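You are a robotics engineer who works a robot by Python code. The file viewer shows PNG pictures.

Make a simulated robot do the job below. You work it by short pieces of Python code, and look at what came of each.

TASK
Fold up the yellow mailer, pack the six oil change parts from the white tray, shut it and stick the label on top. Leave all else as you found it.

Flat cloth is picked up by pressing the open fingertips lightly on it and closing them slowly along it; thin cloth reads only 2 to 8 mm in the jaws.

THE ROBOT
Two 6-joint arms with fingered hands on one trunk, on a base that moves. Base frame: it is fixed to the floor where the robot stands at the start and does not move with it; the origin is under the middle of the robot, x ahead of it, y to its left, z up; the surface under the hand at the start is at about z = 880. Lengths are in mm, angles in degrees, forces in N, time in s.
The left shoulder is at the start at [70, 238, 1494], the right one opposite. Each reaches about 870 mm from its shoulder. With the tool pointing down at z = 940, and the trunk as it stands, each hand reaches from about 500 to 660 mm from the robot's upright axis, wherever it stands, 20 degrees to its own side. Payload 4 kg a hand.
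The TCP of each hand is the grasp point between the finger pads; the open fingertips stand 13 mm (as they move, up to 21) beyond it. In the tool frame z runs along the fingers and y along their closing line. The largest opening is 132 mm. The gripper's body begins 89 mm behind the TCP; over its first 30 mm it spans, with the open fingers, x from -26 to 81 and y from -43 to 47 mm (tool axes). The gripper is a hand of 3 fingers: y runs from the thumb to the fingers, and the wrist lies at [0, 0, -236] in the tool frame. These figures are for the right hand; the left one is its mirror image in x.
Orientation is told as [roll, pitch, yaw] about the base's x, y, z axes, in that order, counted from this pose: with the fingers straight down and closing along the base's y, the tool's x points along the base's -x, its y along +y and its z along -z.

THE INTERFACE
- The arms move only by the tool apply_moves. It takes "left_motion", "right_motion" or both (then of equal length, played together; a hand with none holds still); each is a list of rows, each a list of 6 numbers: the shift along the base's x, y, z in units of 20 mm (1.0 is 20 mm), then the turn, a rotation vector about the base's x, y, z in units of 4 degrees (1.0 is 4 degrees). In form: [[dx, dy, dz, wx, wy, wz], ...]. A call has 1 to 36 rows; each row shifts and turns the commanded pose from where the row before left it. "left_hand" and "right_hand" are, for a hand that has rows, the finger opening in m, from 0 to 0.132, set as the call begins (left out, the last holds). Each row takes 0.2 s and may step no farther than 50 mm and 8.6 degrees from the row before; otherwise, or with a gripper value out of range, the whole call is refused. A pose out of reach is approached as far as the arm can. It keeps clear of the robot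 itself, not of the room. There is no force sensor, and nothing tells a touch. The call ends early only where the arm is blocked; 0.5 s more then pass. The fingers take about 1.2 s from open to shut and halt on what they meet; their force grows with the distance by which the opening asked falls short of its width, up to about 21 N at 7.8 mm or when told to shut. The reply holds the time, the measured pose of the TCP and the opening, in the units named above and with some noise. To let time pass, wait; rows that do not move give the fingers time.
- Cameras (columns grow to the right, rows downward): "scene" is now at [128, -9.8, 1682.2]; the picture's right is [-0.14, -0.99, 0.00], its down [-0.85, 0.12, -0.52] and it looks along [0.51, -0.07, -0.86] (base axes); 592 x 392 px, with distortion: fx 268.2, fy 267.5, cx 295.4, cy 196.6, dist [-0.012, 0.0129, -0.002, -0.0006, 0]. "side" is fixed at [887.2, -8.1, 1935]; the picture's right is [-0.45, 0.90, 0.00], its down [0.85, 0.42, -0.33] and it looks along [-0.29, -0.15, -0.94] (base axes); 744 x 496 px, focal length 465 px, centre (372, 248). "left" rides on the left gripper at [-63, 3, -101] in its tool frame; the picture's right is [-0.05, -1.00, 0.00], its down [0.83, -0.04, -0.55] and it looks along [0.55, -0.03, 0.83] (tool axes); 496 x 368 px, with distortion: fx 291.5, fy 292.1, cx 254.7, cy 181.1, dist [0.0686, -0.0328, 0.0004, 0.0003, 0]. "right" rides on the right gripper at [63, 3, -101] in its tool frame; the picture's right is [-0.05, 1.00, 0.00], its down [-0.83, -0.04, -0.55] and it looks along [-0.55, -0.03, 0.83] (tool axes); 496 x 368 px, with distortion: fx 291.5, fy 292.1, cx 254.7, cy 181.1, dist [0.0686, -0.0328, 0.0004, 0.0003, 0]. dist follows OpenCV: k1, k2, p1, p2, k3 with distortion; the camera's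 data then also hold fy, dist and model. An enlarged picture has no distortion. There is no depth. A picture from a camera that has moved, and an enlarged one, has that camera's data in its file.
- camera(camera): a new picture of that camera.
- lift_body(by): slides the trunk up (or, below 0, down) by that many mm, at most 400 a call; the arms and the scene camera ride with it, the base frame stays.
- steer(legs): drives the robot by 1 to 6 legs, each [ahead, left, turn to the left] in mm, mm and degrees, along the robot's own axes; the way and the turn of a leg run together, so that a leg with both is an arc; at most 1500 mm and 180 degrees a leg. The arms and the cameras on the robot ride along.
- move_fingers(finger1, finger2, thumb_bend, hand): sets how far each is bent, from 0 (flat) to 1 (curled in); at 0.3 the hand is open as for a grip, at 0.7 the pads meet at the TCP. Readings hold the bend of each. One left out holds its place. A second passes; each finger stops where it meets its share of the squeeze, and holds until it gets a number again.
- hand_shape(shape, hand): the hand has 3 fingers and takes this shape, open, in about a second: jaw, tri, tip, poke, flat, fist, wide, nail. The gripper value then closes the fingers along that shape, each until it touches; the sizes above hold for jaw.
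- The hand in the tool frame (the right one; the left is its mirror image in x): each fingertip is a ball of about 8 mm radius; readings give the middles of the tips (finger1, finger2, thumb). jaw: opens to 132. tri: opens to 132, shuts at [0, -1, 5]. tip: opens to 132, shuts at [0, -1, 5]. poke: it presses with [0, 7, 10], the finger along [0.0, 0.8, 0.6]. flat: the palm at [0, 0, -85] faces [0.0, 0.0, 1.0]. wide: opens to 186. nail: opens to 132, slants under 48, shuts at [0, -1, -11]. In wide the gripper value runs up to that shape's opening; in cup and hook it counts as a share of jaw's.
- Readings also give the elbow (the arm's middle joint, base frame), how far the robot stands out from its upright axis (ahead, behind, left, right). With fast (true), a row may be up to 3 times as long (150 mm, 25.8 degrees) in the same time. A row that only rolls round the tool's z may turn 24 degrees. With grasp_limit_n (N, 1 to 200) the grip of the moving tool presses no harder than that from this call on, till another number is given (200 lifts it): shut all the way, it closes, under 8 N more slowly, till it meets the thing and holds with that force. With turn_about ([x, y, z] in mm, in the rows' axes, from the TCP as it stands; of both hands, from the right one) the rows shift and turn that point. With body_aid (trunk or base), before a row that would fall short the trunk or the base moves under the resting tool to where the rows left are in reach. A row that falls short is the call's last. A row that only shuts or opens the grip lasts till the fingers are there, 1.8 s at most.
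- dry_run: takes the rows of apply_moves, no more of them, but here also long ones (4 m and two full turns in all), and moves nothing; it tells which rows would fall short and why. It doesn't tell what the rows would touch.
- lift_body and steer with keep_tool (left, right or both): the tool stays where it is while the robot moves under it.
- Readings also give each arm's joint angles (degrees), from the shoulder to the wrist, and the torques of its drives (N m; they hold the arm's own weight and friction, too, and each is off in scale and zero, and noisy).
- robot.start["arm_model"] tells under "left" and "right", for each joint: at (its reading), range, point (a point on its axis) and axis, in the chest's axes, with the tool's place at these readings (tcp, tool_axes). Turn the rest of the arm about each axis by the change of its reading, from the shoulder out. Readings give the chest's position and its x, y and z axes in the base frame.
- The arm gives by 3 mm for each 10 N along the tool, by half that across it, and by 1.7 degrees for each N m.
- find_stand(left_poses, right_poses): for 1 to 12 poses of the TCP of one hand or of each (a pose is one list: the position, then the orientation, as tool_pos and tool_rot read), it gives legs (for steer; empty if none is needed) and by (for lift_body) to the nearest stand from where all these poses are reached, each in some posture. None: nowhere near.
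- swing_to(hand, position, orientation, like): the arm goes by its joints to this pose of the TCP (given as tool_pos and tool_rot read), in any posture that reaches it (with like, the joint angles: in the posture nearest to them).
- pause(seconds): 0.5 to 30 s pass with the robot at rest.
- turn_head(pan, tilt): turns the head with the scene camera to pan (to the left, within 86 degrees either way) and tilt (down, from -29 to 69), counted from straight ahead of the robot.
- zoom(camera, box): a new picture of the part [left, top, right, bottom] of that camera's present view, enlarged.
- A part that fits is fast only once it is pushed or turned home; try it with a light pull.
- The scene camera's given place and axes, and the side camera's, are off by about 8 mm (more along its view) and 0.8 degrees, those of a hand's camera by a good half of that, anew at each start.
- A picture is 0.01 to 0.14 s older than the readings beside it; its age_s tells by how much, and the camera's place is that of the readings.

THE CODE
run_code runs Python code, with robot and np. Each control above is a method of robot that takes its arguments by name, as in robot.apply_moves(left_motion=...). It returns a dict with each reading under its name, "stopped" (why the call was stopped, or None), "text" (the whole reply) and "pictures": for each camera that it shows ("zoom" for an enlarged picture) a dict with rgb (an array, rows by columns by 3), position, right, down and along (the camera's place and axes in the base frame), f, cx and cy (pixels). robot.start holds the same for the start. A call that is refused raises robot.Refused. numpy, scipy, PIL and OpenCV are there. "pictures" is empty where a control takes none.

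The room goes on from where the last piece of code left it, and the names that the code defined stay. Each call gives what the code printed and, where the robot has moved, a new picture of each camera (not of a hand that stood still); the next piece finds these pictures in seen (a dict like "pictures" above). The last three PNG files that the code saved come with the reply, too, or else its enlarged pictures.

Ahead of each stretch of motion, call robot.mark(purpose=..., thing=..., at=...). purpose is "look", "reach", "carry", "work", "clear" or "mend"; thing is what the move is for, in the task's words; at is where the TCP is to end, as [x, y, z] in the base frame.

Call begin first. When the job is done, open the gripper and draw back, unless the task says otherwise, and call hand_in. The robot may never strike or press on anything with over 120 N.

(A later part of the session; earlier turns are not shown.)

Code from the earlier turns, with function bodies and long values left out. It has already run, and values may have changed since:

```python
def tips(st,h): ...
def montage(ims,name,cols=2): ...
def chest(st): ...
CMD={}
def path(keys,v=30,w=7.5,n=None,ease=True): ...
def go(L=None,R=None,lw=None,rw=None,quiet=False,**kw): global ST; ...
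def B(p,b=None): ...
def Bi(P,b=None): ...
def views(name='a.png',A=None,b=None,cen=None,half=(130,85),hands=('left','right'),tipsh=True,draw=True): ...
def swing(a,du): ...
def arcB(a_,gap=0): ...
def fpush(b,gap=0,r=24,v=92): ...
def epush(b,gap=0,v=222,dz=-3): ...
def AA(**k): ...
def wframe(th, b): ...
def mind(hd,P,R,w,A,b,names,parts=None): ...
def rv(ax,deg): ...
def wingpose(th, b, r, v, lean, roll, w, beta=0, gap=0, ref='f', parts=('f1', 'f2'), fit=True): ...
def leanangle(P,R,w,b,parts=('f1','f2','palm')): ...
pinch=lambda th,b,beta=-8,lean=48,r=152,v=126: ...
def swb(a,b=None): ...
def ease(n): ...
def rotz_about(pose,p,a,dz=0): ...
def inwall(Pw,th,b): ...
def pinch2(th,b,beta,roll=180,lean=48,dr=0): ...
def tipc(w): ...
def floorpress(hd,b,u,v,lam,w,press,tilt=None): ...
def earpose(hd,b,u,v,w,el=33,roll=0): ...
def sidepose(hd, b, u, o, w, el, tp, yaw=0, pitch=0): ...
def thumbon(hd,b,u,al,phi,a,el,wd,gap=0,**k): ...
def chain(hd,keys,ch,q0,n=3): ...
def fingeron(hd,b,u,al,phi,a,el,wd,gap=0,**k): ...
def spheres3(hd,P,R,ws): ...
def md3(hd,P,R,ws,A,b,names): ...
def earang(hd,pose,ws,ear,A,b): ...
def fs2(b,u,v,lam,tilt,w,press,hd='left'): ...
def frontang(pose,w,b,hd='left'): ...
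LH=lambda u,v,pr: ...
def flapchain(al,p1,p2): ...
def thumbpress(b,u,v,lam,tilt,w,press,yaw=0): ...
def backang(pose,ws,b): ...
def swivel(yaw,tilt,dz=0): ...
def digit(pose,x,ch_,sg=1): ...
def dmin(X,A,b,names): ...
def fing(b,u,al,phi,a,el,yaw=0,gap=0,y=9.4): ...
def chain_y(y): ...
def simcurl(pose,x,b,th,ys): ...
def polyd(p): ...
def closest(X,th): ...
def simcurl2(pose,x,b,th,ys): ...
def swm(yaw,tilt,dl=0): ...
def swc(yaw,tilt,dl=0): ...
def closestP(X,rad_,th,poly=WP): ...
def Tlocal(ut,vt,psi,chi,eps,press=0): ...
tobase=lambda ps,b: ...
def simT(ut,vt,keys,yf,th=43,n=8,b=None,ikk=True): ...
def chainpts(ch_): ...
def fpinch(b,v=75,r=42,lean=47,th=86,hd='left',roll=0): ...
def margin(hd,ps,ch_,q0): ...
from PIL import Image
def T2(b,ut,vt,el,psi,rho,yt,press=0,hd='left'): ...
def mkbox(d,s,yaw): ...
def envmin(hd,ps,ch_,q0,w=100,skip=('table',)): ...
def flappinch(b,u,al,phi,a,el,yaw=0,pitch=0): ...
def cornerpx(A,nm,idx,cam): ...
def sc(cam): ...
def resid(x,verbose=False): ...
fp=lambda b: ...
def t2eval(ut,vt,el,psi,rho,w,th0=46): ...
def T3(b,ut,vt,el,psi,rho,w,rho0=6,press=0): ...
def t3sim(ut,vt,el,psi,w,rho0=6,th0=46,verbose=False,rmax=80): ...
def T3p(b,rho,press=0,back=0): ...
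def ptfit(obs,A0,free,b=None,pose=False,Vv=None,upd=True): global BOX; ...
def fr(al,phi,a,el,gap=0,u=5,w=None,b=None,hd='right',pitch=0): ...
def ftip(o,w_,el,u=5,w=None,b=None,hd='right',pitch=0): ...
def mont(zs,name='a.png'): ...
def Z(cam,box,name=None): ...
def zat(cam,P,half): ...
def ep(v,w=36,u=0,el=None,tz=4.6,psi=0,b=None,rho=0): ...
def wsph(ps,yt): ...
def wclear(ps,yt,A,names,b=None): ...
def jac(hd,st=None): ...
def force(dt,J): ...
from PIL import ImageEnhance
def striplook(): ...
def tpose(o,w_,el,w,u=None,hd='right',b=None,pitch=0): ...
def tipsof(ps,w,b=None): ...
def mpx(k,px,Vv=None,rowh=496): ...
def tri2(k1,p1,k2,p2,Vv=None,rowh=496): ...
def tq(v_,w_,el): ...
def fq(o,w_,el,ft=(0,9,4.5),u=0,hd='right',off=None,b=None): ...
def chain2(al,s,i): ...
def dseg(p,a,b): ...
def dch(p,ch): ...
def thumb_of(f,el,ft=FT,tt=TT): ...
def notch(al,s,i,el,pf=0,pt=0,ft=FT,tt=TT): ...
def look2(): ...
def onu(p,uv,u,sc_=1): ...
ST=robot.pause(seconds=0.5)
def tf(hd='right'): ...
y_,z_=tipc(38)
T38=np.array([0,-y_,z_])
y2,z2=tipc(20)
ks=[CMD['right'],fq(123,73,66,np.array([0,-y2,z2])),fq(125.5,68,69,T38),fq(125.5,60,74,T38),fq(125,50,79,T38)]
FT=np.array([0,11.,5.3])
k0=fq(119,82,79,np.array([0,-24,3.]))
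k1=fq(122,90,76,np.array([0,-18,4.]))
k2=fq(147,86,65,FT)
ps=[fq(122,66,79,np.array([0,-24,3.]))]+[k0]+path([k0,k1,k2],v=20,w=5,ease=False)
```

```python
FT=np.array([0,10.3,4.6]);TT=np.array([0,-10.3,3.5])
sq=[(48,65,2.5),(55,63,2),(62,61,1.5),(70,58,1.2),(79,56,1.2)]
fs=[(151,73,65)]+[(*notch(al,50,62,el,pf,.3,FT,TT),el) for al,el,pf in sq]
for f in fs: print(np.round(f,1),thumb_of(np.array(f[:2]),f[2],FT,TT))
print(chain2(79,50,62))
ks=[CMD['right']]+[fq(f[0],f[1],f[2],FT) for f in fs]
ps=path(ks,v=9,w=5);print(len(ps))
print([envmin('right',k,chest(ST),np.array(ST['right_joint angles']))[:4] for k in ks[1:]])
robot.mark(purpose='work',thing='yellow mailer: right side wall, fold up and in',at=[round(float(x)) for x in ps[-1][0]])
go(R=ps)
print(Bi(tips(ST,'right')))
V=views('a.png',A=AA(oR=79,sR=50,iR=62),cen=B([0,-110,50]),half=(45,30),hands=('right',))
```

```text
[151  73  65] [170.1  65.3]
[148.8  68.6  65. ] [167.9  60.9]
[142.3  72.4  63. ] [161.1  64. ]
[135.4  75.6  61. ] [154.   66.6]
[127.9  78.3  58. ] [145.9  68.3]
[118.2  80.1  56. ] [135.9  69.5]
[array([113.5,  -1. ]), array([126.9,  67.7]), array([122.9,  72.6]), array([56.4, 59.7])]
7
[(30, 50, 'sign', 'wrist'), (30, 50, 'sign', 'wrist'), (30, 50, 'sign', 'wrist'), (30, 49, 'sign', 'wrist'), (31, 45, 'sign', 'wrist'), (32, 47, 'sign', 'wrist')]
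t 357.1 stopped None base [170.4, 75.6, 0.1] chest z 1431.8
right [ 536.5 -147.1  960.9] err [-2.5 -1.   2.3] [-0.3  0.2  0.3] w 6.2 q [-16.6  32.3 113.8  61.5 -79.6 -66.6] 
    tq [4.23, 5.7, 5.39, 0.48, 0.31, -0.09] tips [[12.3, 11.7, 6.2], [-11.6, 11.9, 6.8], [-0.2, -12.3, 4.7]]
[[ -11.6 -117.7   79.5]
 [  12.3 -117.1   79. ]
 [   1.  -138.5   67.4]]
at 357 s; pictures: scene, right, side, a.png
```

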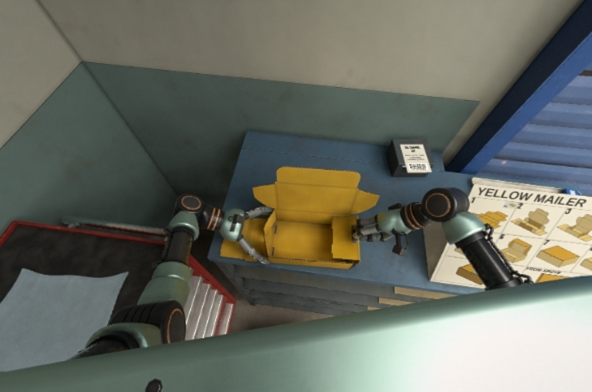

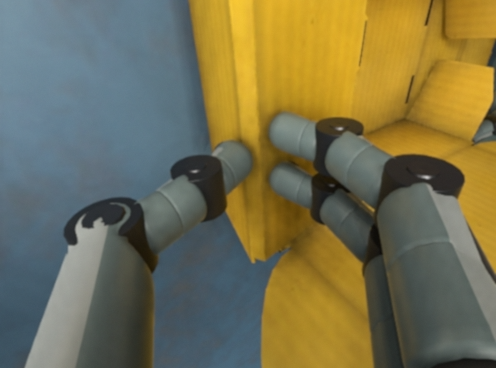

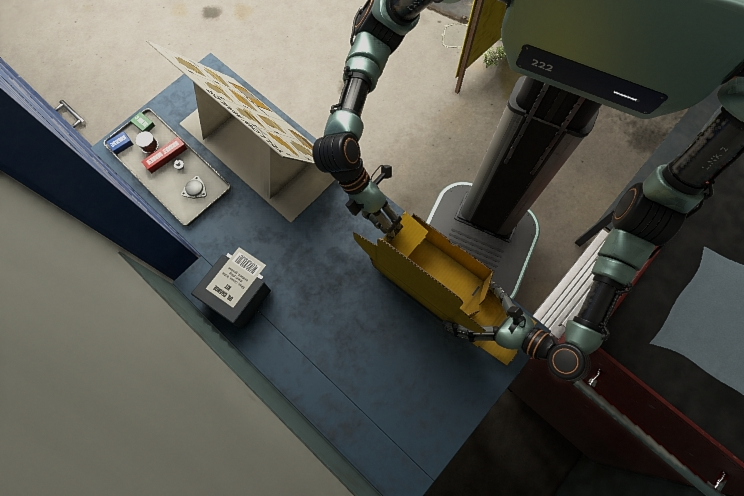

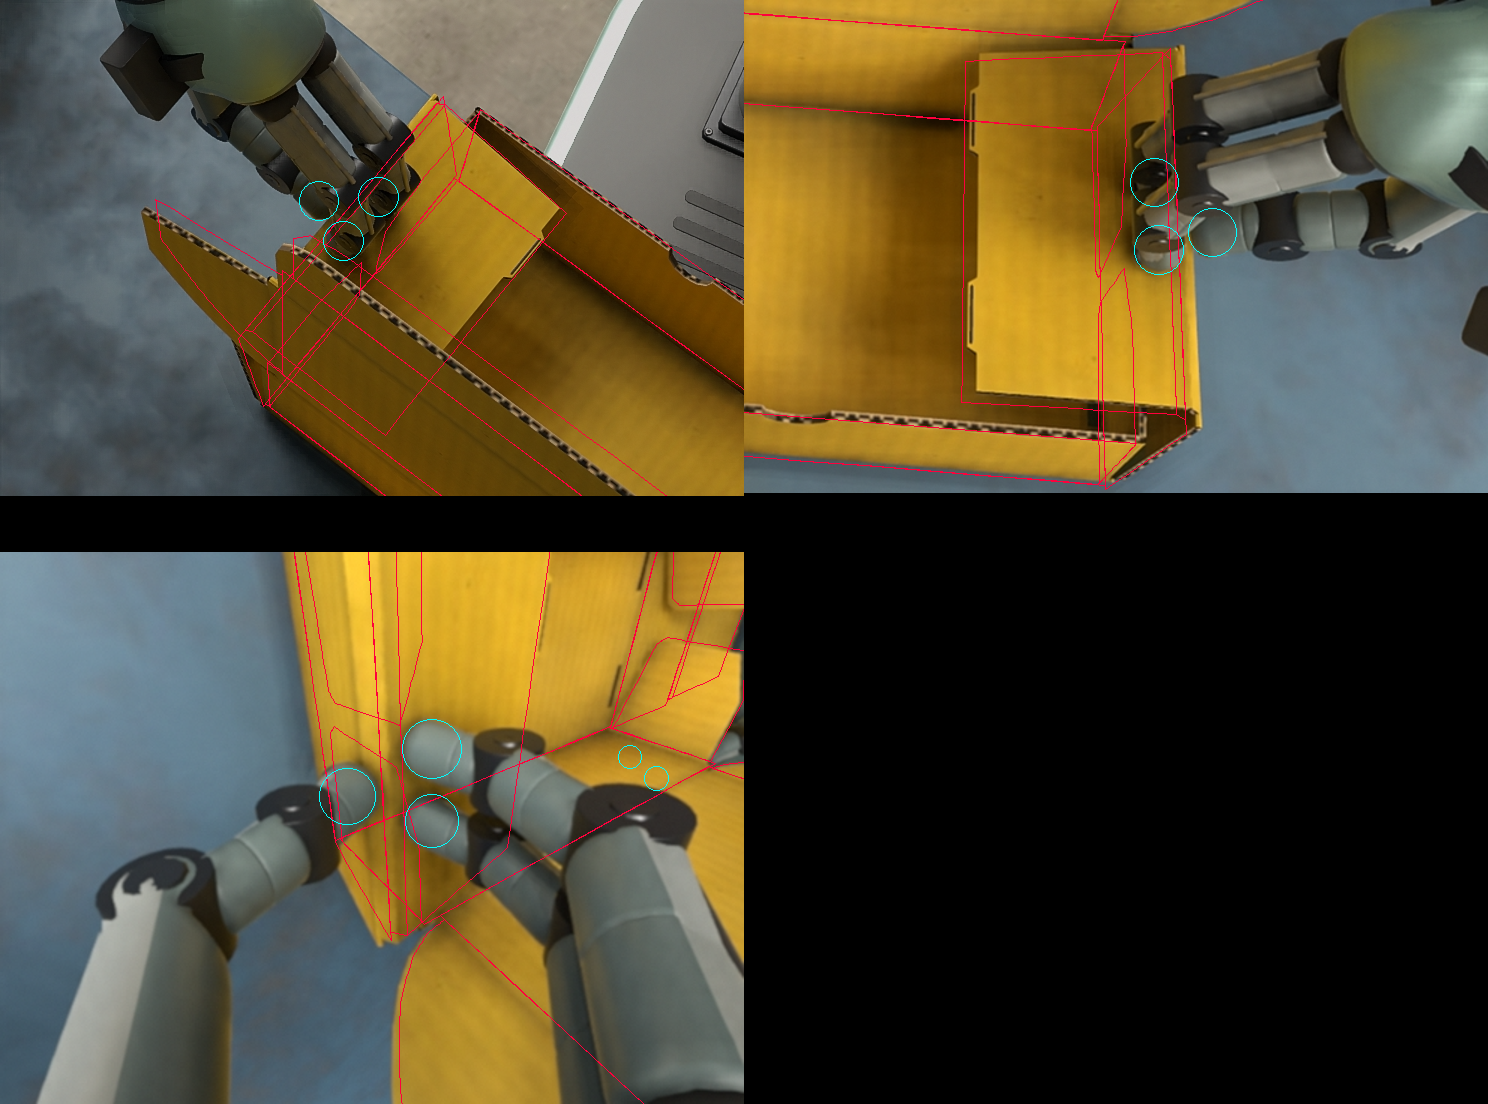

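```python
y2,z2=tipc(24)
ks=[fq(139,62,57,np.array([0,-y2,z2])),fq(134,59,61,T38),fq(128,57,67,T38),fq(125,54,73,T38),fq(124.5,48,78,T38),fq(124.5,42,81,T38)]
go(R=ks,rw=38)
print(Bi(tips(ST,'right')),tf())
V=views('a.png',A=AA(oR=89,sR=60,iR=75),cen=B([0,-100,40]),half=(45,30),hands=('right',))
```

```text
t 358.8 stopped None base [170.4, 75.5, 0.1] chest z 1430.8
right [ 544.5 -117.6  934.8] err [-1.4 -2.   3.7] [-0.5 -0.2  0.1] w 26.7 q [  -8.9   -1.3  115.1    7.2 -103.9  -75.5] 
    tq [4.7, -2.08, 5.48, 1.01, 0.4, -0.04] tips [[11.5, 11.5, 3.6], [-12.4, 10.7, 2.0], [0.1, -22.5, 2.2]]
[[  -9.4  -88.4   50.1]
 [  14.5  -89.4   51.7]
 [   2.  -122.2   46.5]] [  1.4 -10.9   2.3]
at 359 s; pictures: scene, right, side, a.png
```

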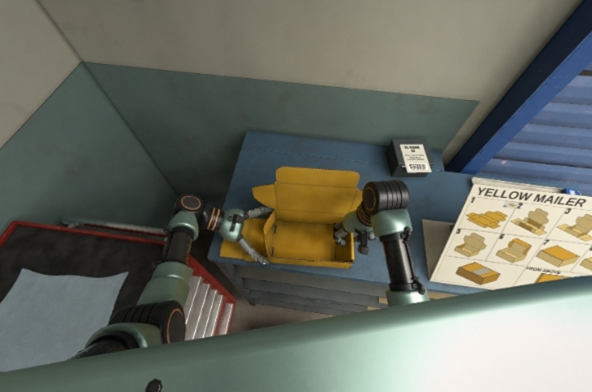

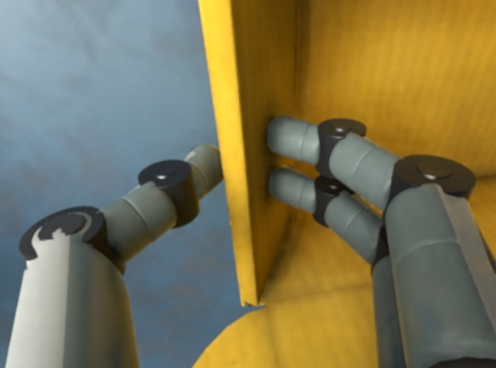

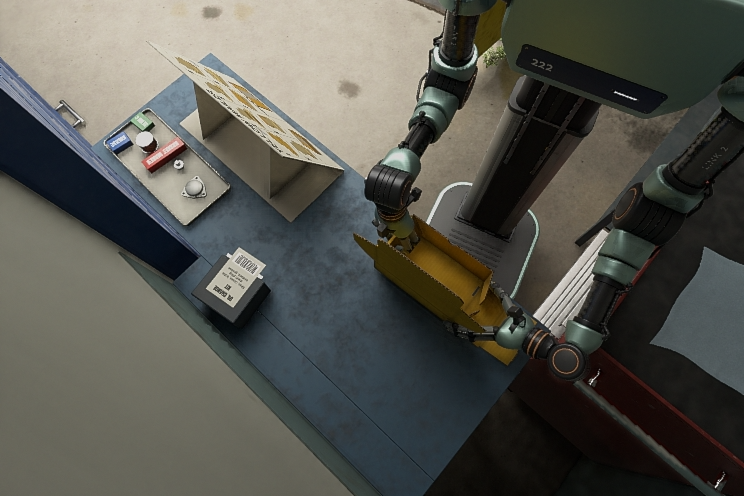

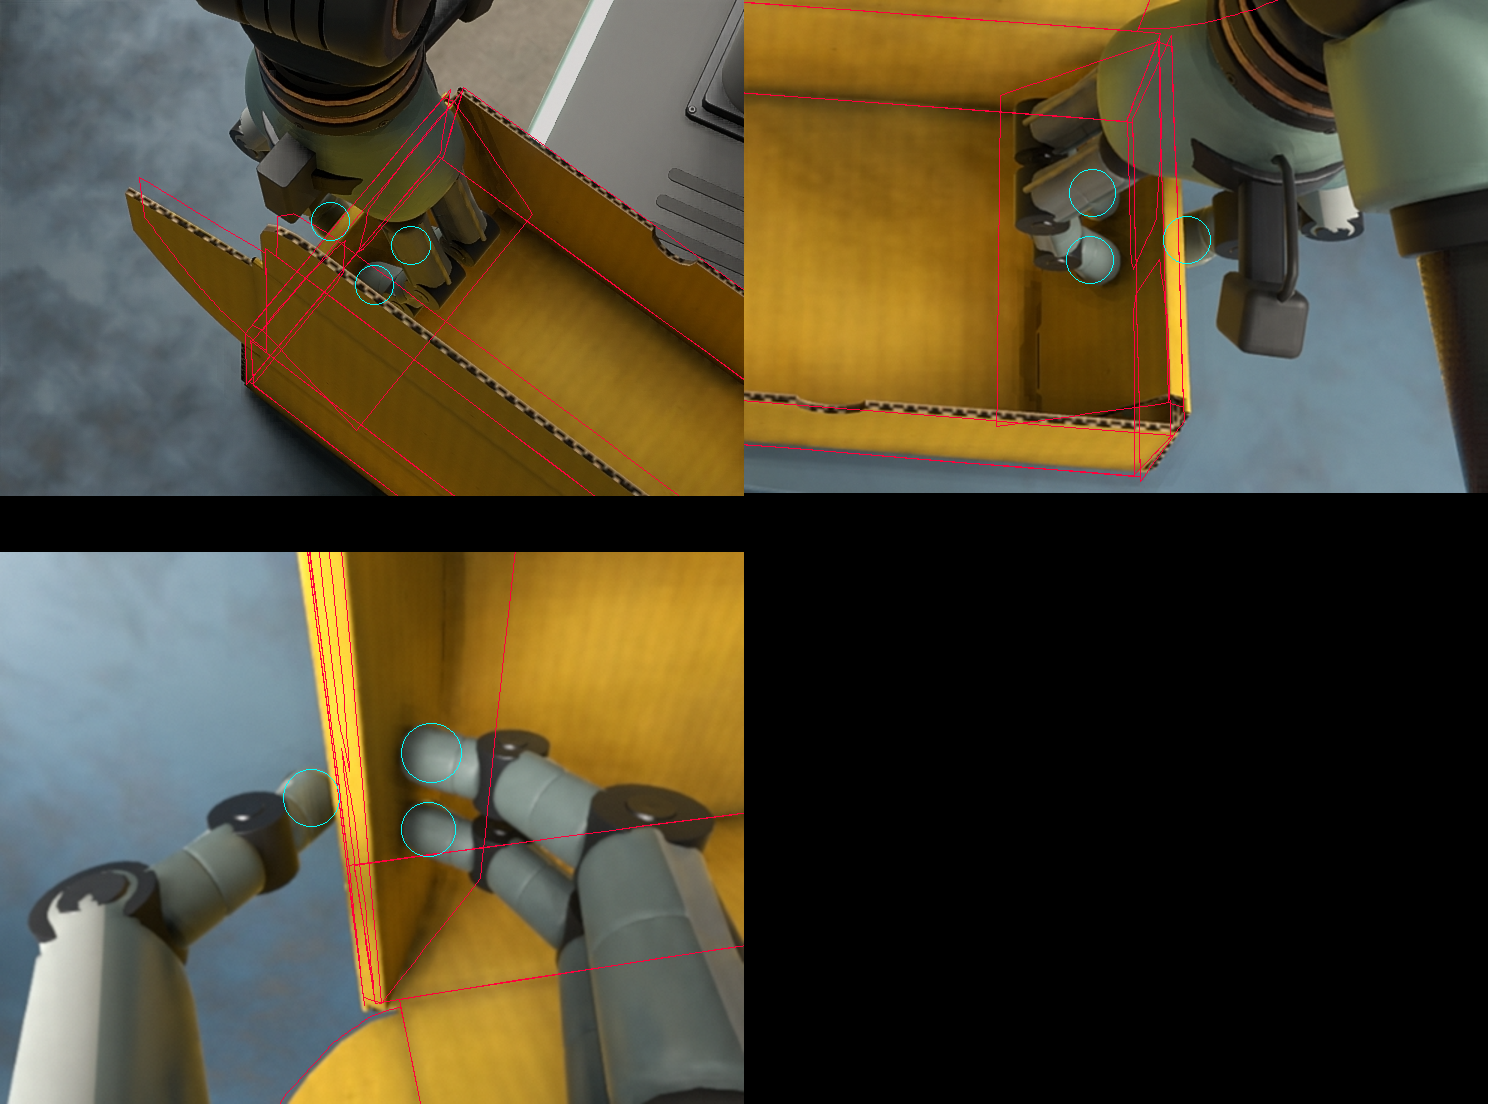

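```python
Z0=np.zeros(3)
print(Bi(CMD['right'][0]))
ks=[CMD['right'],fq(102,42,83,Z0),fq(107,32,84.5,Z0),fq(109.5,24,85,Z0)]
ps=path(ks,n=8,ease=False)
robot.mark(purpose='work',thing='yellow mailer: right side wall, press inner wall against the ears',at=[round(float(x)) for x in ps[-1][0]])
print([envmin('right',k,chest(ST),np.array(ST['right_joint angles'])) for k in ks[-1:]])
go(R=ps,rw=0)
print(Bi(tips(ST,'right')),tf())
mont([zat('right',B([64,-106,69]),25),zat('scene',B([-20,-100,30]),24)])
```

```text
[  3.  -98.   48.3]
[(8, 161, 'sign', 'th', array([ -8.3,  -2.5,   0. , 109. ,   2.4, -99.8, -77. ]))]
t 360.7 stopped None base [170.4, 75.6, 0.1] chest z 1431.6
right [ 542.6 -123.7  916.5] err [-0.7  3.  12.1] [ 0.1 -0.2  0.3] w 17.7 q [  -8.9   -2.7  111.7    2.4 -101.4  -77.3] 
    tq [-1.03, 1.28, -0.57, -0.37, 0.02, 0.0] tips [[12.5, 5.9, 1.8], [-11.2, 6.3, 1.8], [0.5, -13.7, 0.5]]
[[ -11.  -100.7   32.4]
 [  12.7 -100.2   32.5]
 [   1.1 -120.3   32. ]] [ 0.7 -4.8 20.4]
at 361 s; pictures: scene, right, side, a.png
```

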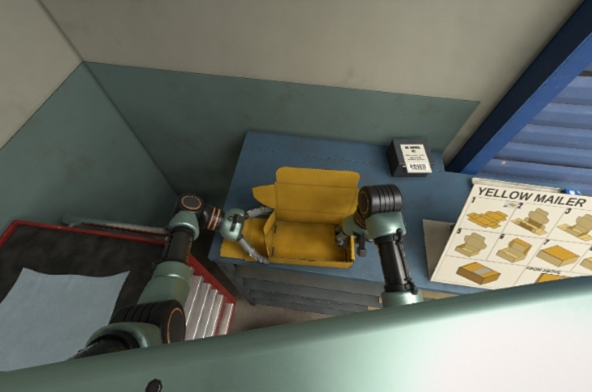

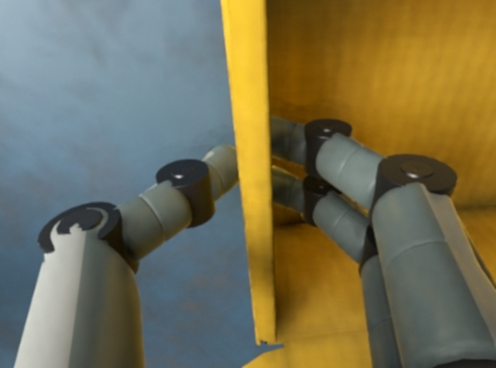

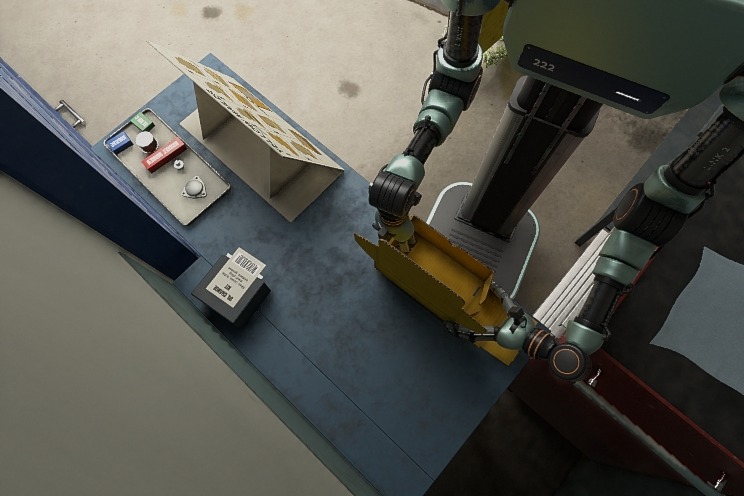

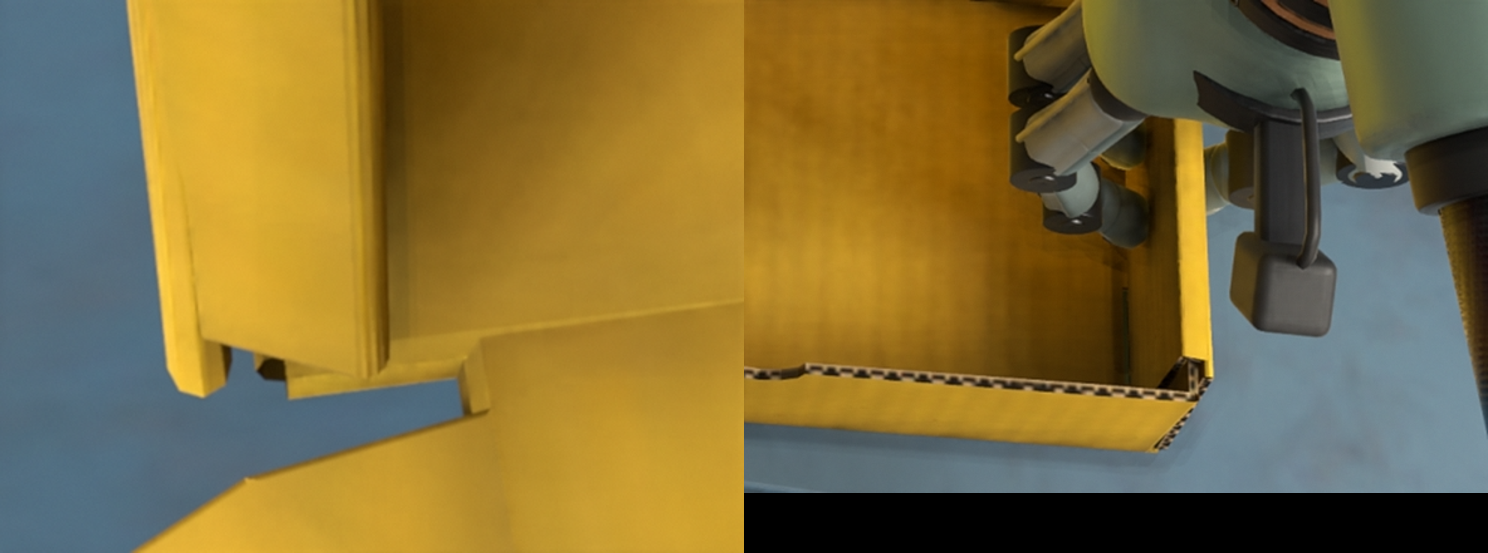

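```python
p=zat('right',B([64,-106,69]),25);sc_=744/p['rgb'].shape[1]
for uv in[(205,338),(360,377),(190,395),(388,365)]: print(uv,onu(p,uv,65,sc_))
p2=zat('scene',B([-35,-106,5]),12);p3=zat('left',B([0,-106,10]),45)
print(Bi(p3['position']))
en=lambda p,k=1.7:ImageEnhance.Brightness(Image.fromarray(p['rgb']).resize((744,int(744*p['rgb'].shape[0]/p['rgb'].shape[1])),Image.BICUBIC)).enhance(k)
p4=zat('side',B([-35,-106,5]),20)
montage([en(p2),en(p3,1.2),en(p4,2)],'a.png')
```

```text
(205, 338) [  65.  -112.9   69.8]
(360, 377) [  65.  -107.1   72. ]
(190, 395) [  65.  -113.7   71.9]
(388, 365) [  65.  -105.9   71.7]
[  6.3 171.2 115.7]
at 361 s; pictures: a.png
```

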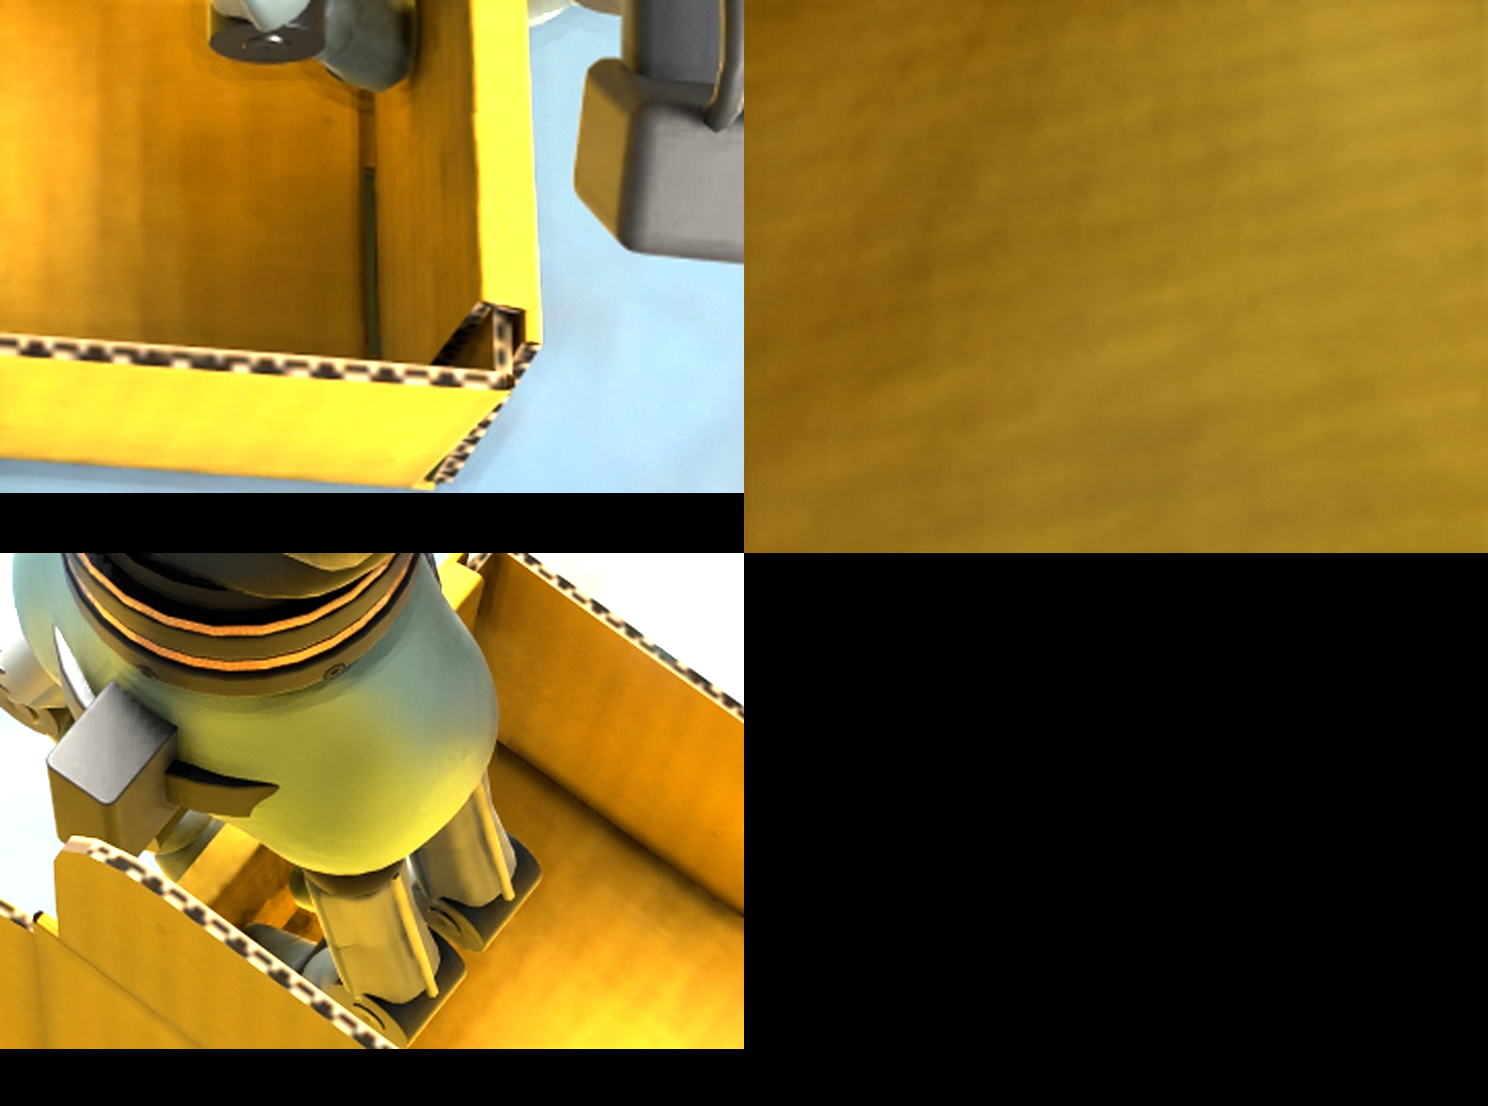

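```python
go(R=[fq(109.5,20,85.5,Z0),fq(109.5,16,86,Z0),fq(109.5,13,86,Z0)])
print(Bi(tips(ST,'right')),tf())
def look3():
    p=zat('right',B([64,-106,69]),25);p2=zat('scene',B([-35,-106,10]),14)
    montage([en(p,1),en(p2)],'a.png');return p
p=look3()
```

```text
t 361.7 stopped None base [170.4, 75.6, 0.1] chest z 1431.6
right [ 543.7 -123.6  905.2] err [ 0.4  3.1 11.8] [ 0.2 -0.3  0.4] w 17.4 q [ -9.   -3.4 109.9   0.8 -99.6 -77.7] 
    tq [-1.89, 0.48, -0.98, -0.56, -0.19, -0.1] tips [[12.2, 6.0, 2.2], [-12.6, 7.0, 2.0], [0.5, -13.7, 0.5]]
[[  -9.6 -100.3   20.6]
 [  15.2  -99.1   21. ]
 [   2.2 -120.    20.9]] [ 2.2 -5.5 20.8]
at 362 s; pictures: scene, right, side, a.png
```

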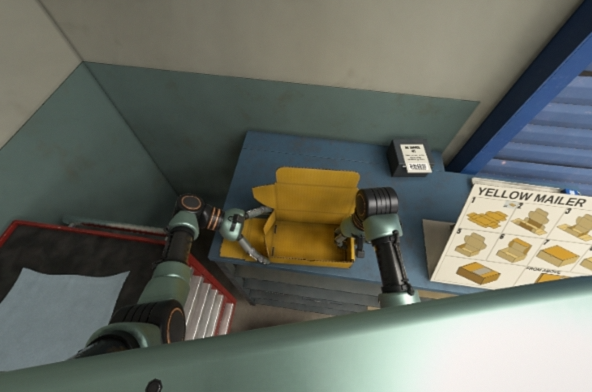

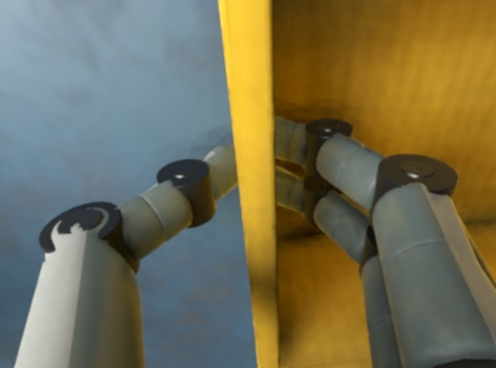

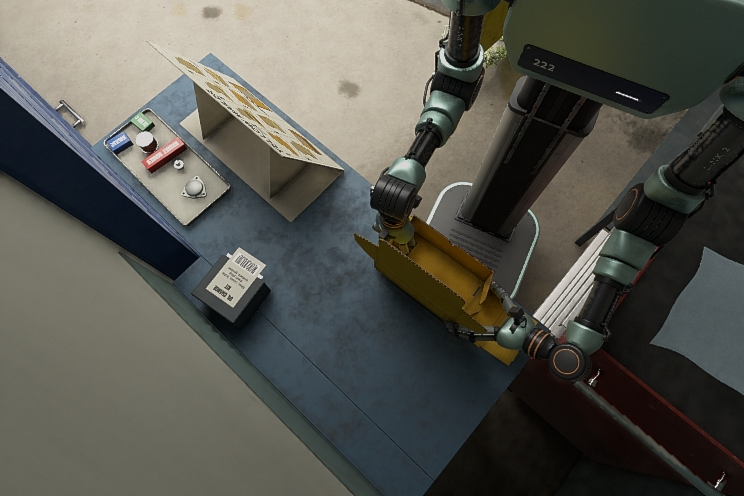

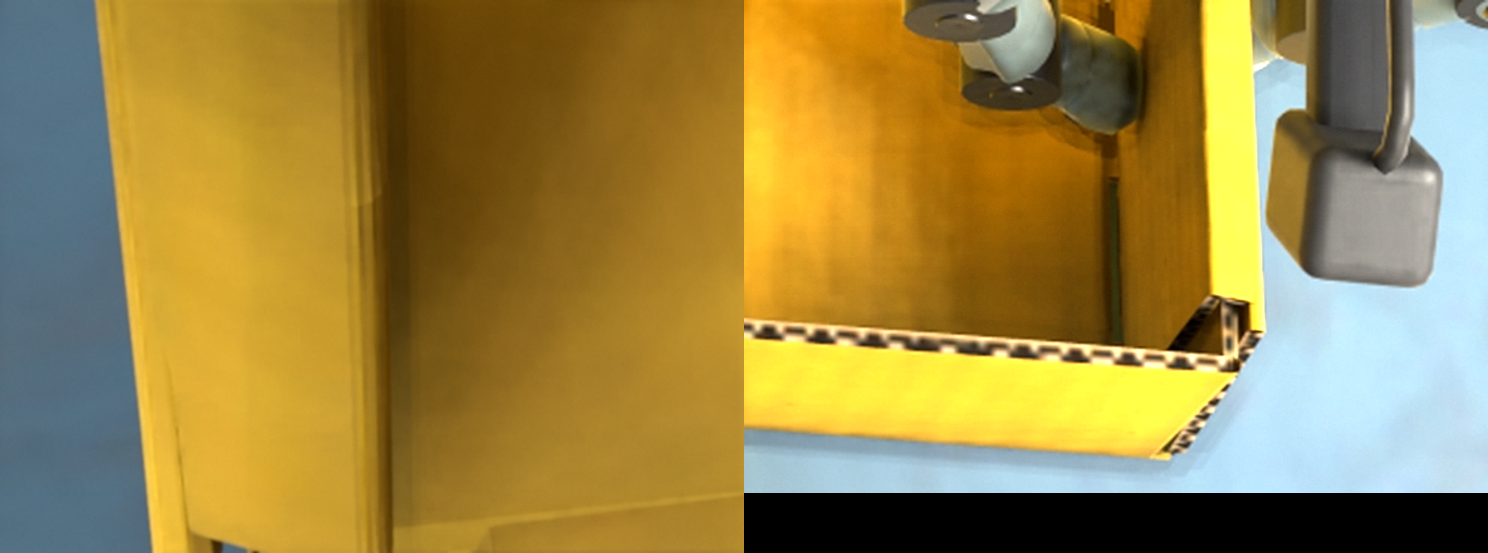

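```python
go(R=[fq(108.5,15,86,Z0),fq(108,16,86,Z0),fq(108,16,86,Z0)],rw=0,grasp_limit_n=8)
print(Bi(tips(ST,'right')),tf())
p=look3()
```

```text
t 362.7 stopped None base [170.4, 75.5, 0.1] chest z 1431.1
right [ 543.7 -123.3  902.1] err [0.  2.  5.7] [ 0.  -0.   0.4] w 15.2 q [ -9.   -3.8 109.5   0.3 -99.5 -77.9] 
    tq [3.25, -0.6, 4.71, 0.09, -0.23, 0.01] tips [[11.6, 6.7, 3.0], [-12.2, 6.2, 3.4], [-0.8, -15.3, 0.5]]
[[  -9.1  -99.2   16.8]
 [  14.7  -99.6   16.3]
 [   3.4 -121.3   17.7]] [ 3.2 -6.5  2.5]
at 363 s; pictures: scene, right, side, a.png
```

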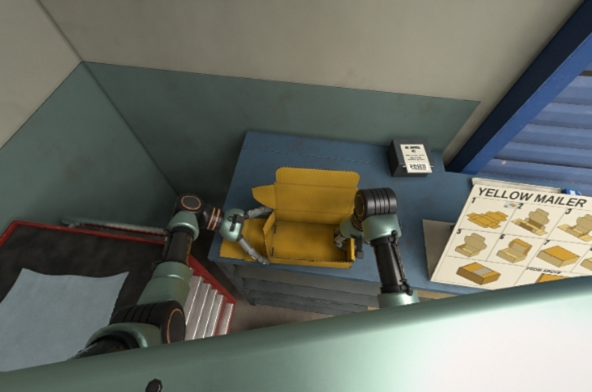

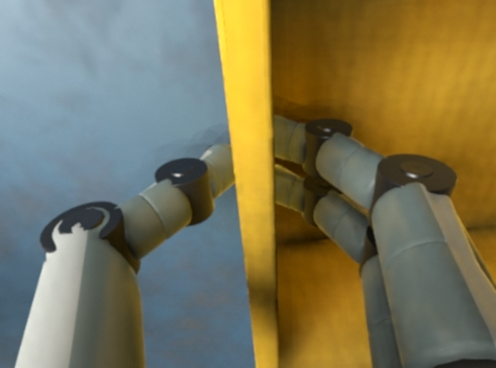

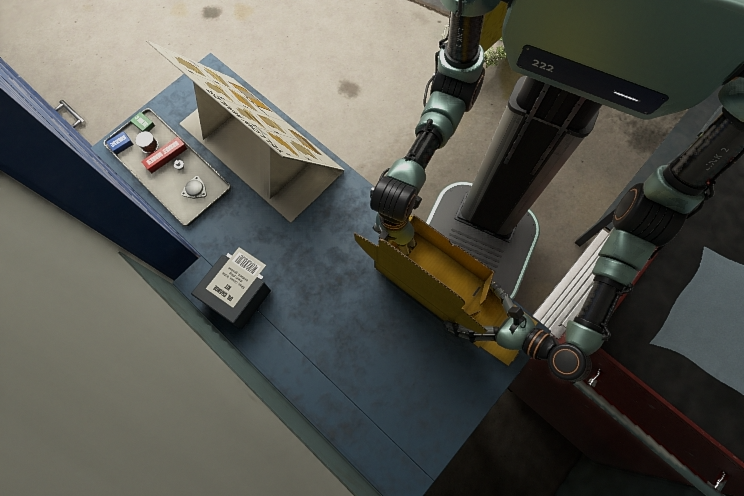

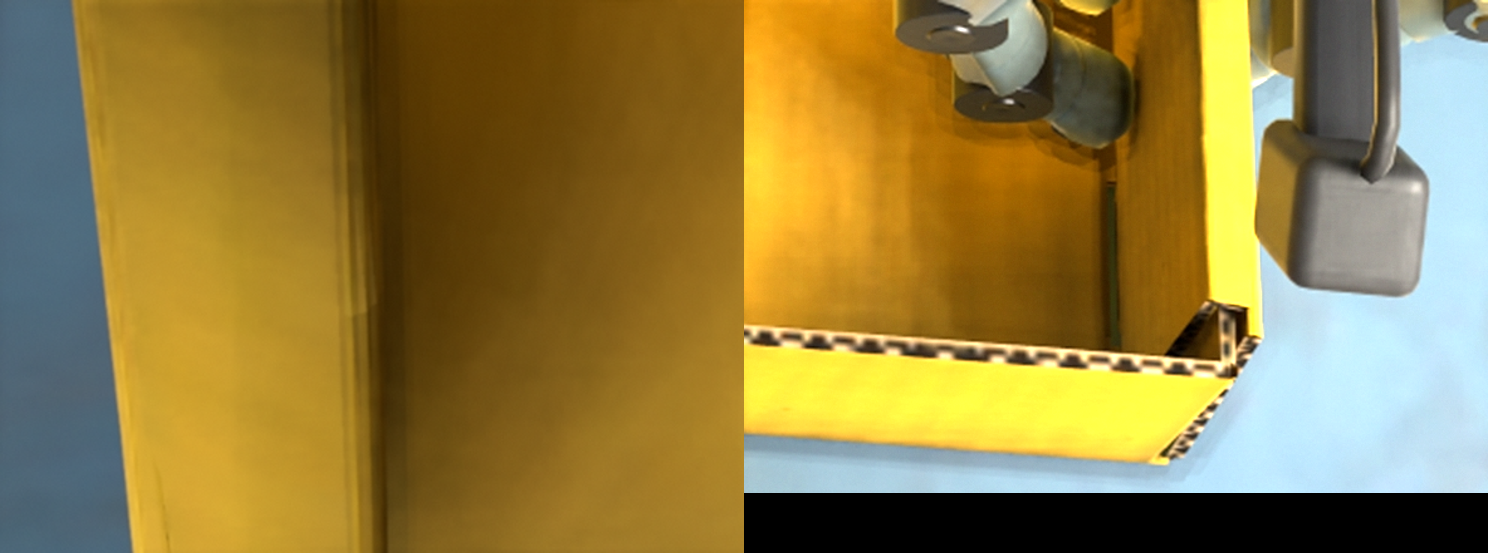

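```python
go(R=[fq(107.5,16,86,Z0)]*4,rw=14)
print(Bi(tips(ST,'right')),tf())
p=look3()
```

```text
t 364.0 stopped None base [170.4, 75.6, 0.1] chest z 1431.2
right [ 540.9 -123.8  900.8] err [-2.9  1.   4.4] [-0.1  0.2  0.3] w 15.1 q [ -9.3  -3.6 109.3   0.4 -99.2 -77.9] 
    tq [5.81, -0.77, 6.78, 0.19, -0.01, 0.01] tips [[12.1, 15.2, 4.4], [-12.2, 15.4, 5.5], [-0.1, -17.5, 4.1]]
[[ -12.3  -91.8   14.7]
 [  12.   -91.4   13.5]
 [   0.1 -124.3   12.7]] [ 1.9 -6.8 -3.3]
at 364 s; pictures: scene, side, a.png
```

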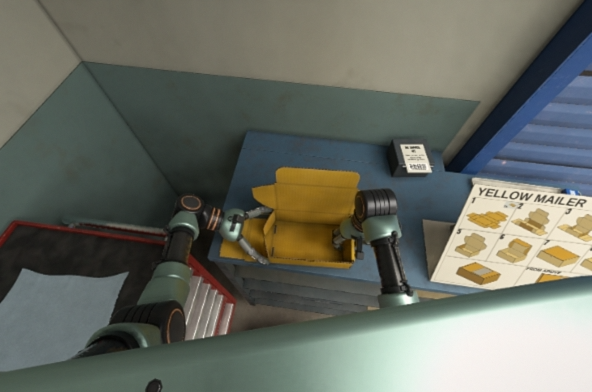

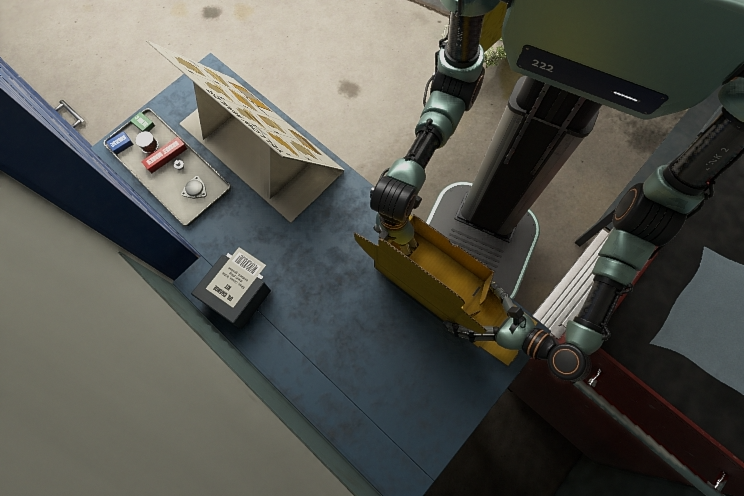

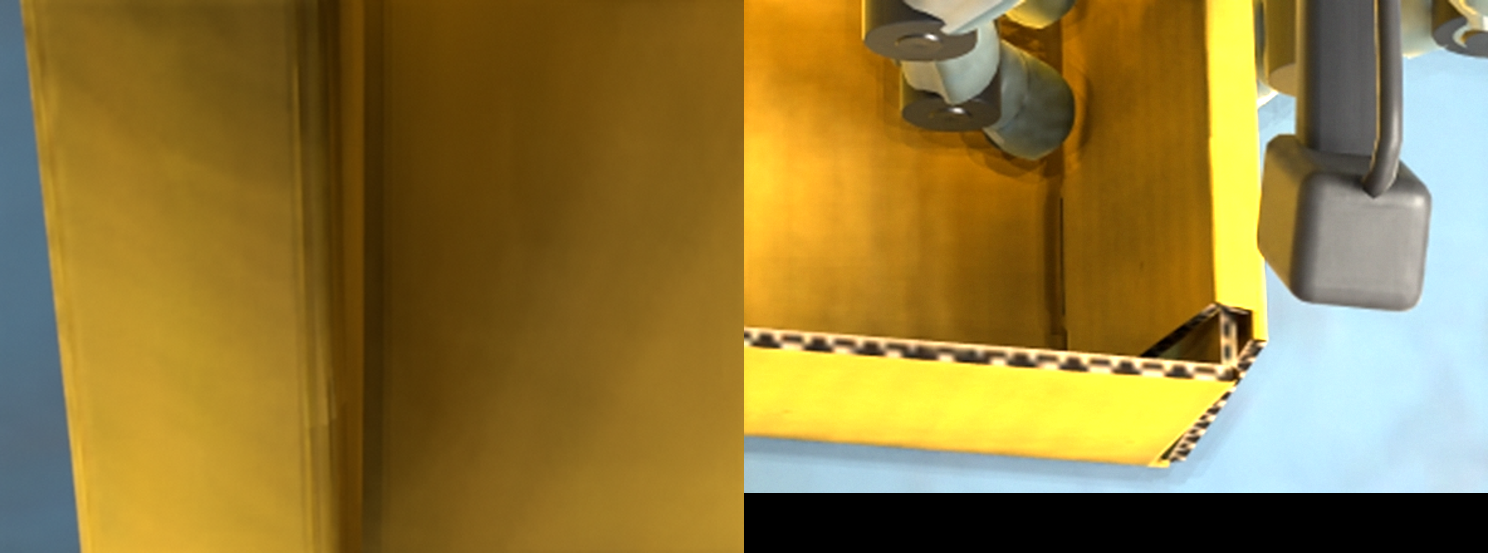

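```python
def enh(p,lo=1,hi=99.5):
    a=p['rgb'].astype(float);l,h_=np.percentile(a,lo),np.percentile(a,hi);a=np.clip((a-l)/(h_-l),0,1)**.7*255
    return Image.fromarray(a.astype('uint8')).resize((744,int(744*a.shape[0]/a.shape[1])),Image.BICUBIC)
pa=zat('scene',B([-28,-99,2]),5);pb=zat('scene',B([-64,-110,70]),5)
pc=zat('right',B([35,-99,2]),30);pd=zat('side',B([-64,-110,70]),8)
montage([enh(pa),enh(pb),enh(pc),enh(pd)],'a.png')
print(Bi(pc['position']),Bi(pa['position']),Bi(pd['position']))
```

```text
[ -61.7 -114.1  120.1] [-285.2   28.   750.9] [ 317.3   82.2 1056.3]
at 364 s; pictures: a.png
```

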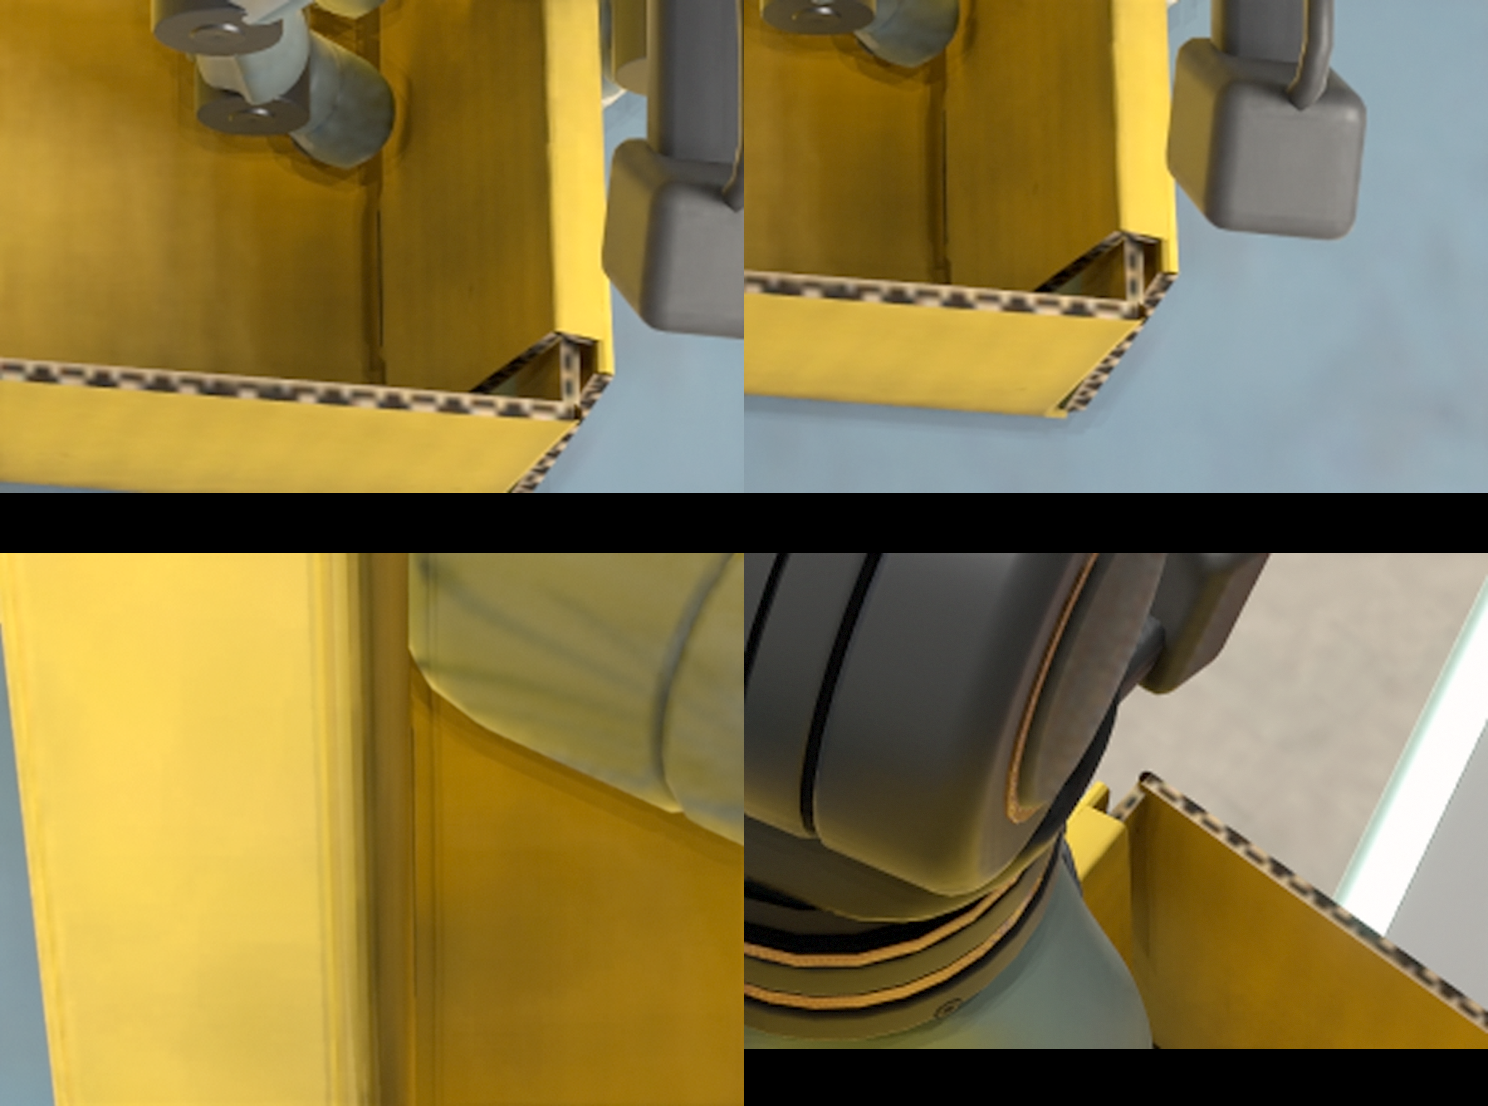

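```python
go(R=[fq(108.3,15.7,86,Z0),fq(109,15.4,86,Z0),fq(109.6,15,86,Z0),fq(110,14.6,86,Z0),fq(110.2,14.3,86,Z0),fq(110.2,14,86,Z0)],rw=7,grasp_limit_n=200)
print(Bi(tips(ST,'right')),tf())
pa=zat('scene',B([-40,-104,25]),5);pc=zat('right',B([35,-104,40]),40)
montage([enh(pa),enh(pc)],'a.png')
```

```text
t 370.6 stopped None base [170.4, 75.6, 0.1] chest z 1431.2
right [ 541.5 -126.   897.4] err [-1.7  1.4  3. ] [0.  0.1 0.3] w 14.6 q [ -9.4  -3.1 109.    1.  -98.8 -77.7] 
    tq [5.39, -0.87, 6.23, -0.09, 0.0, -0.08] tips [[11.3, 14.5, 4.9], [-12.2, 15.4, 5.5], [0.0, -17.1, 4.0]]
[[ -10.4  -94.4   10.7]
 [  13.1  -93.4   10.2]
 [   1.1 -126.     9.4]] [ 1.6 -6.9 -1.4]
at 371 s; pictures: scene, right, side, a.png
```

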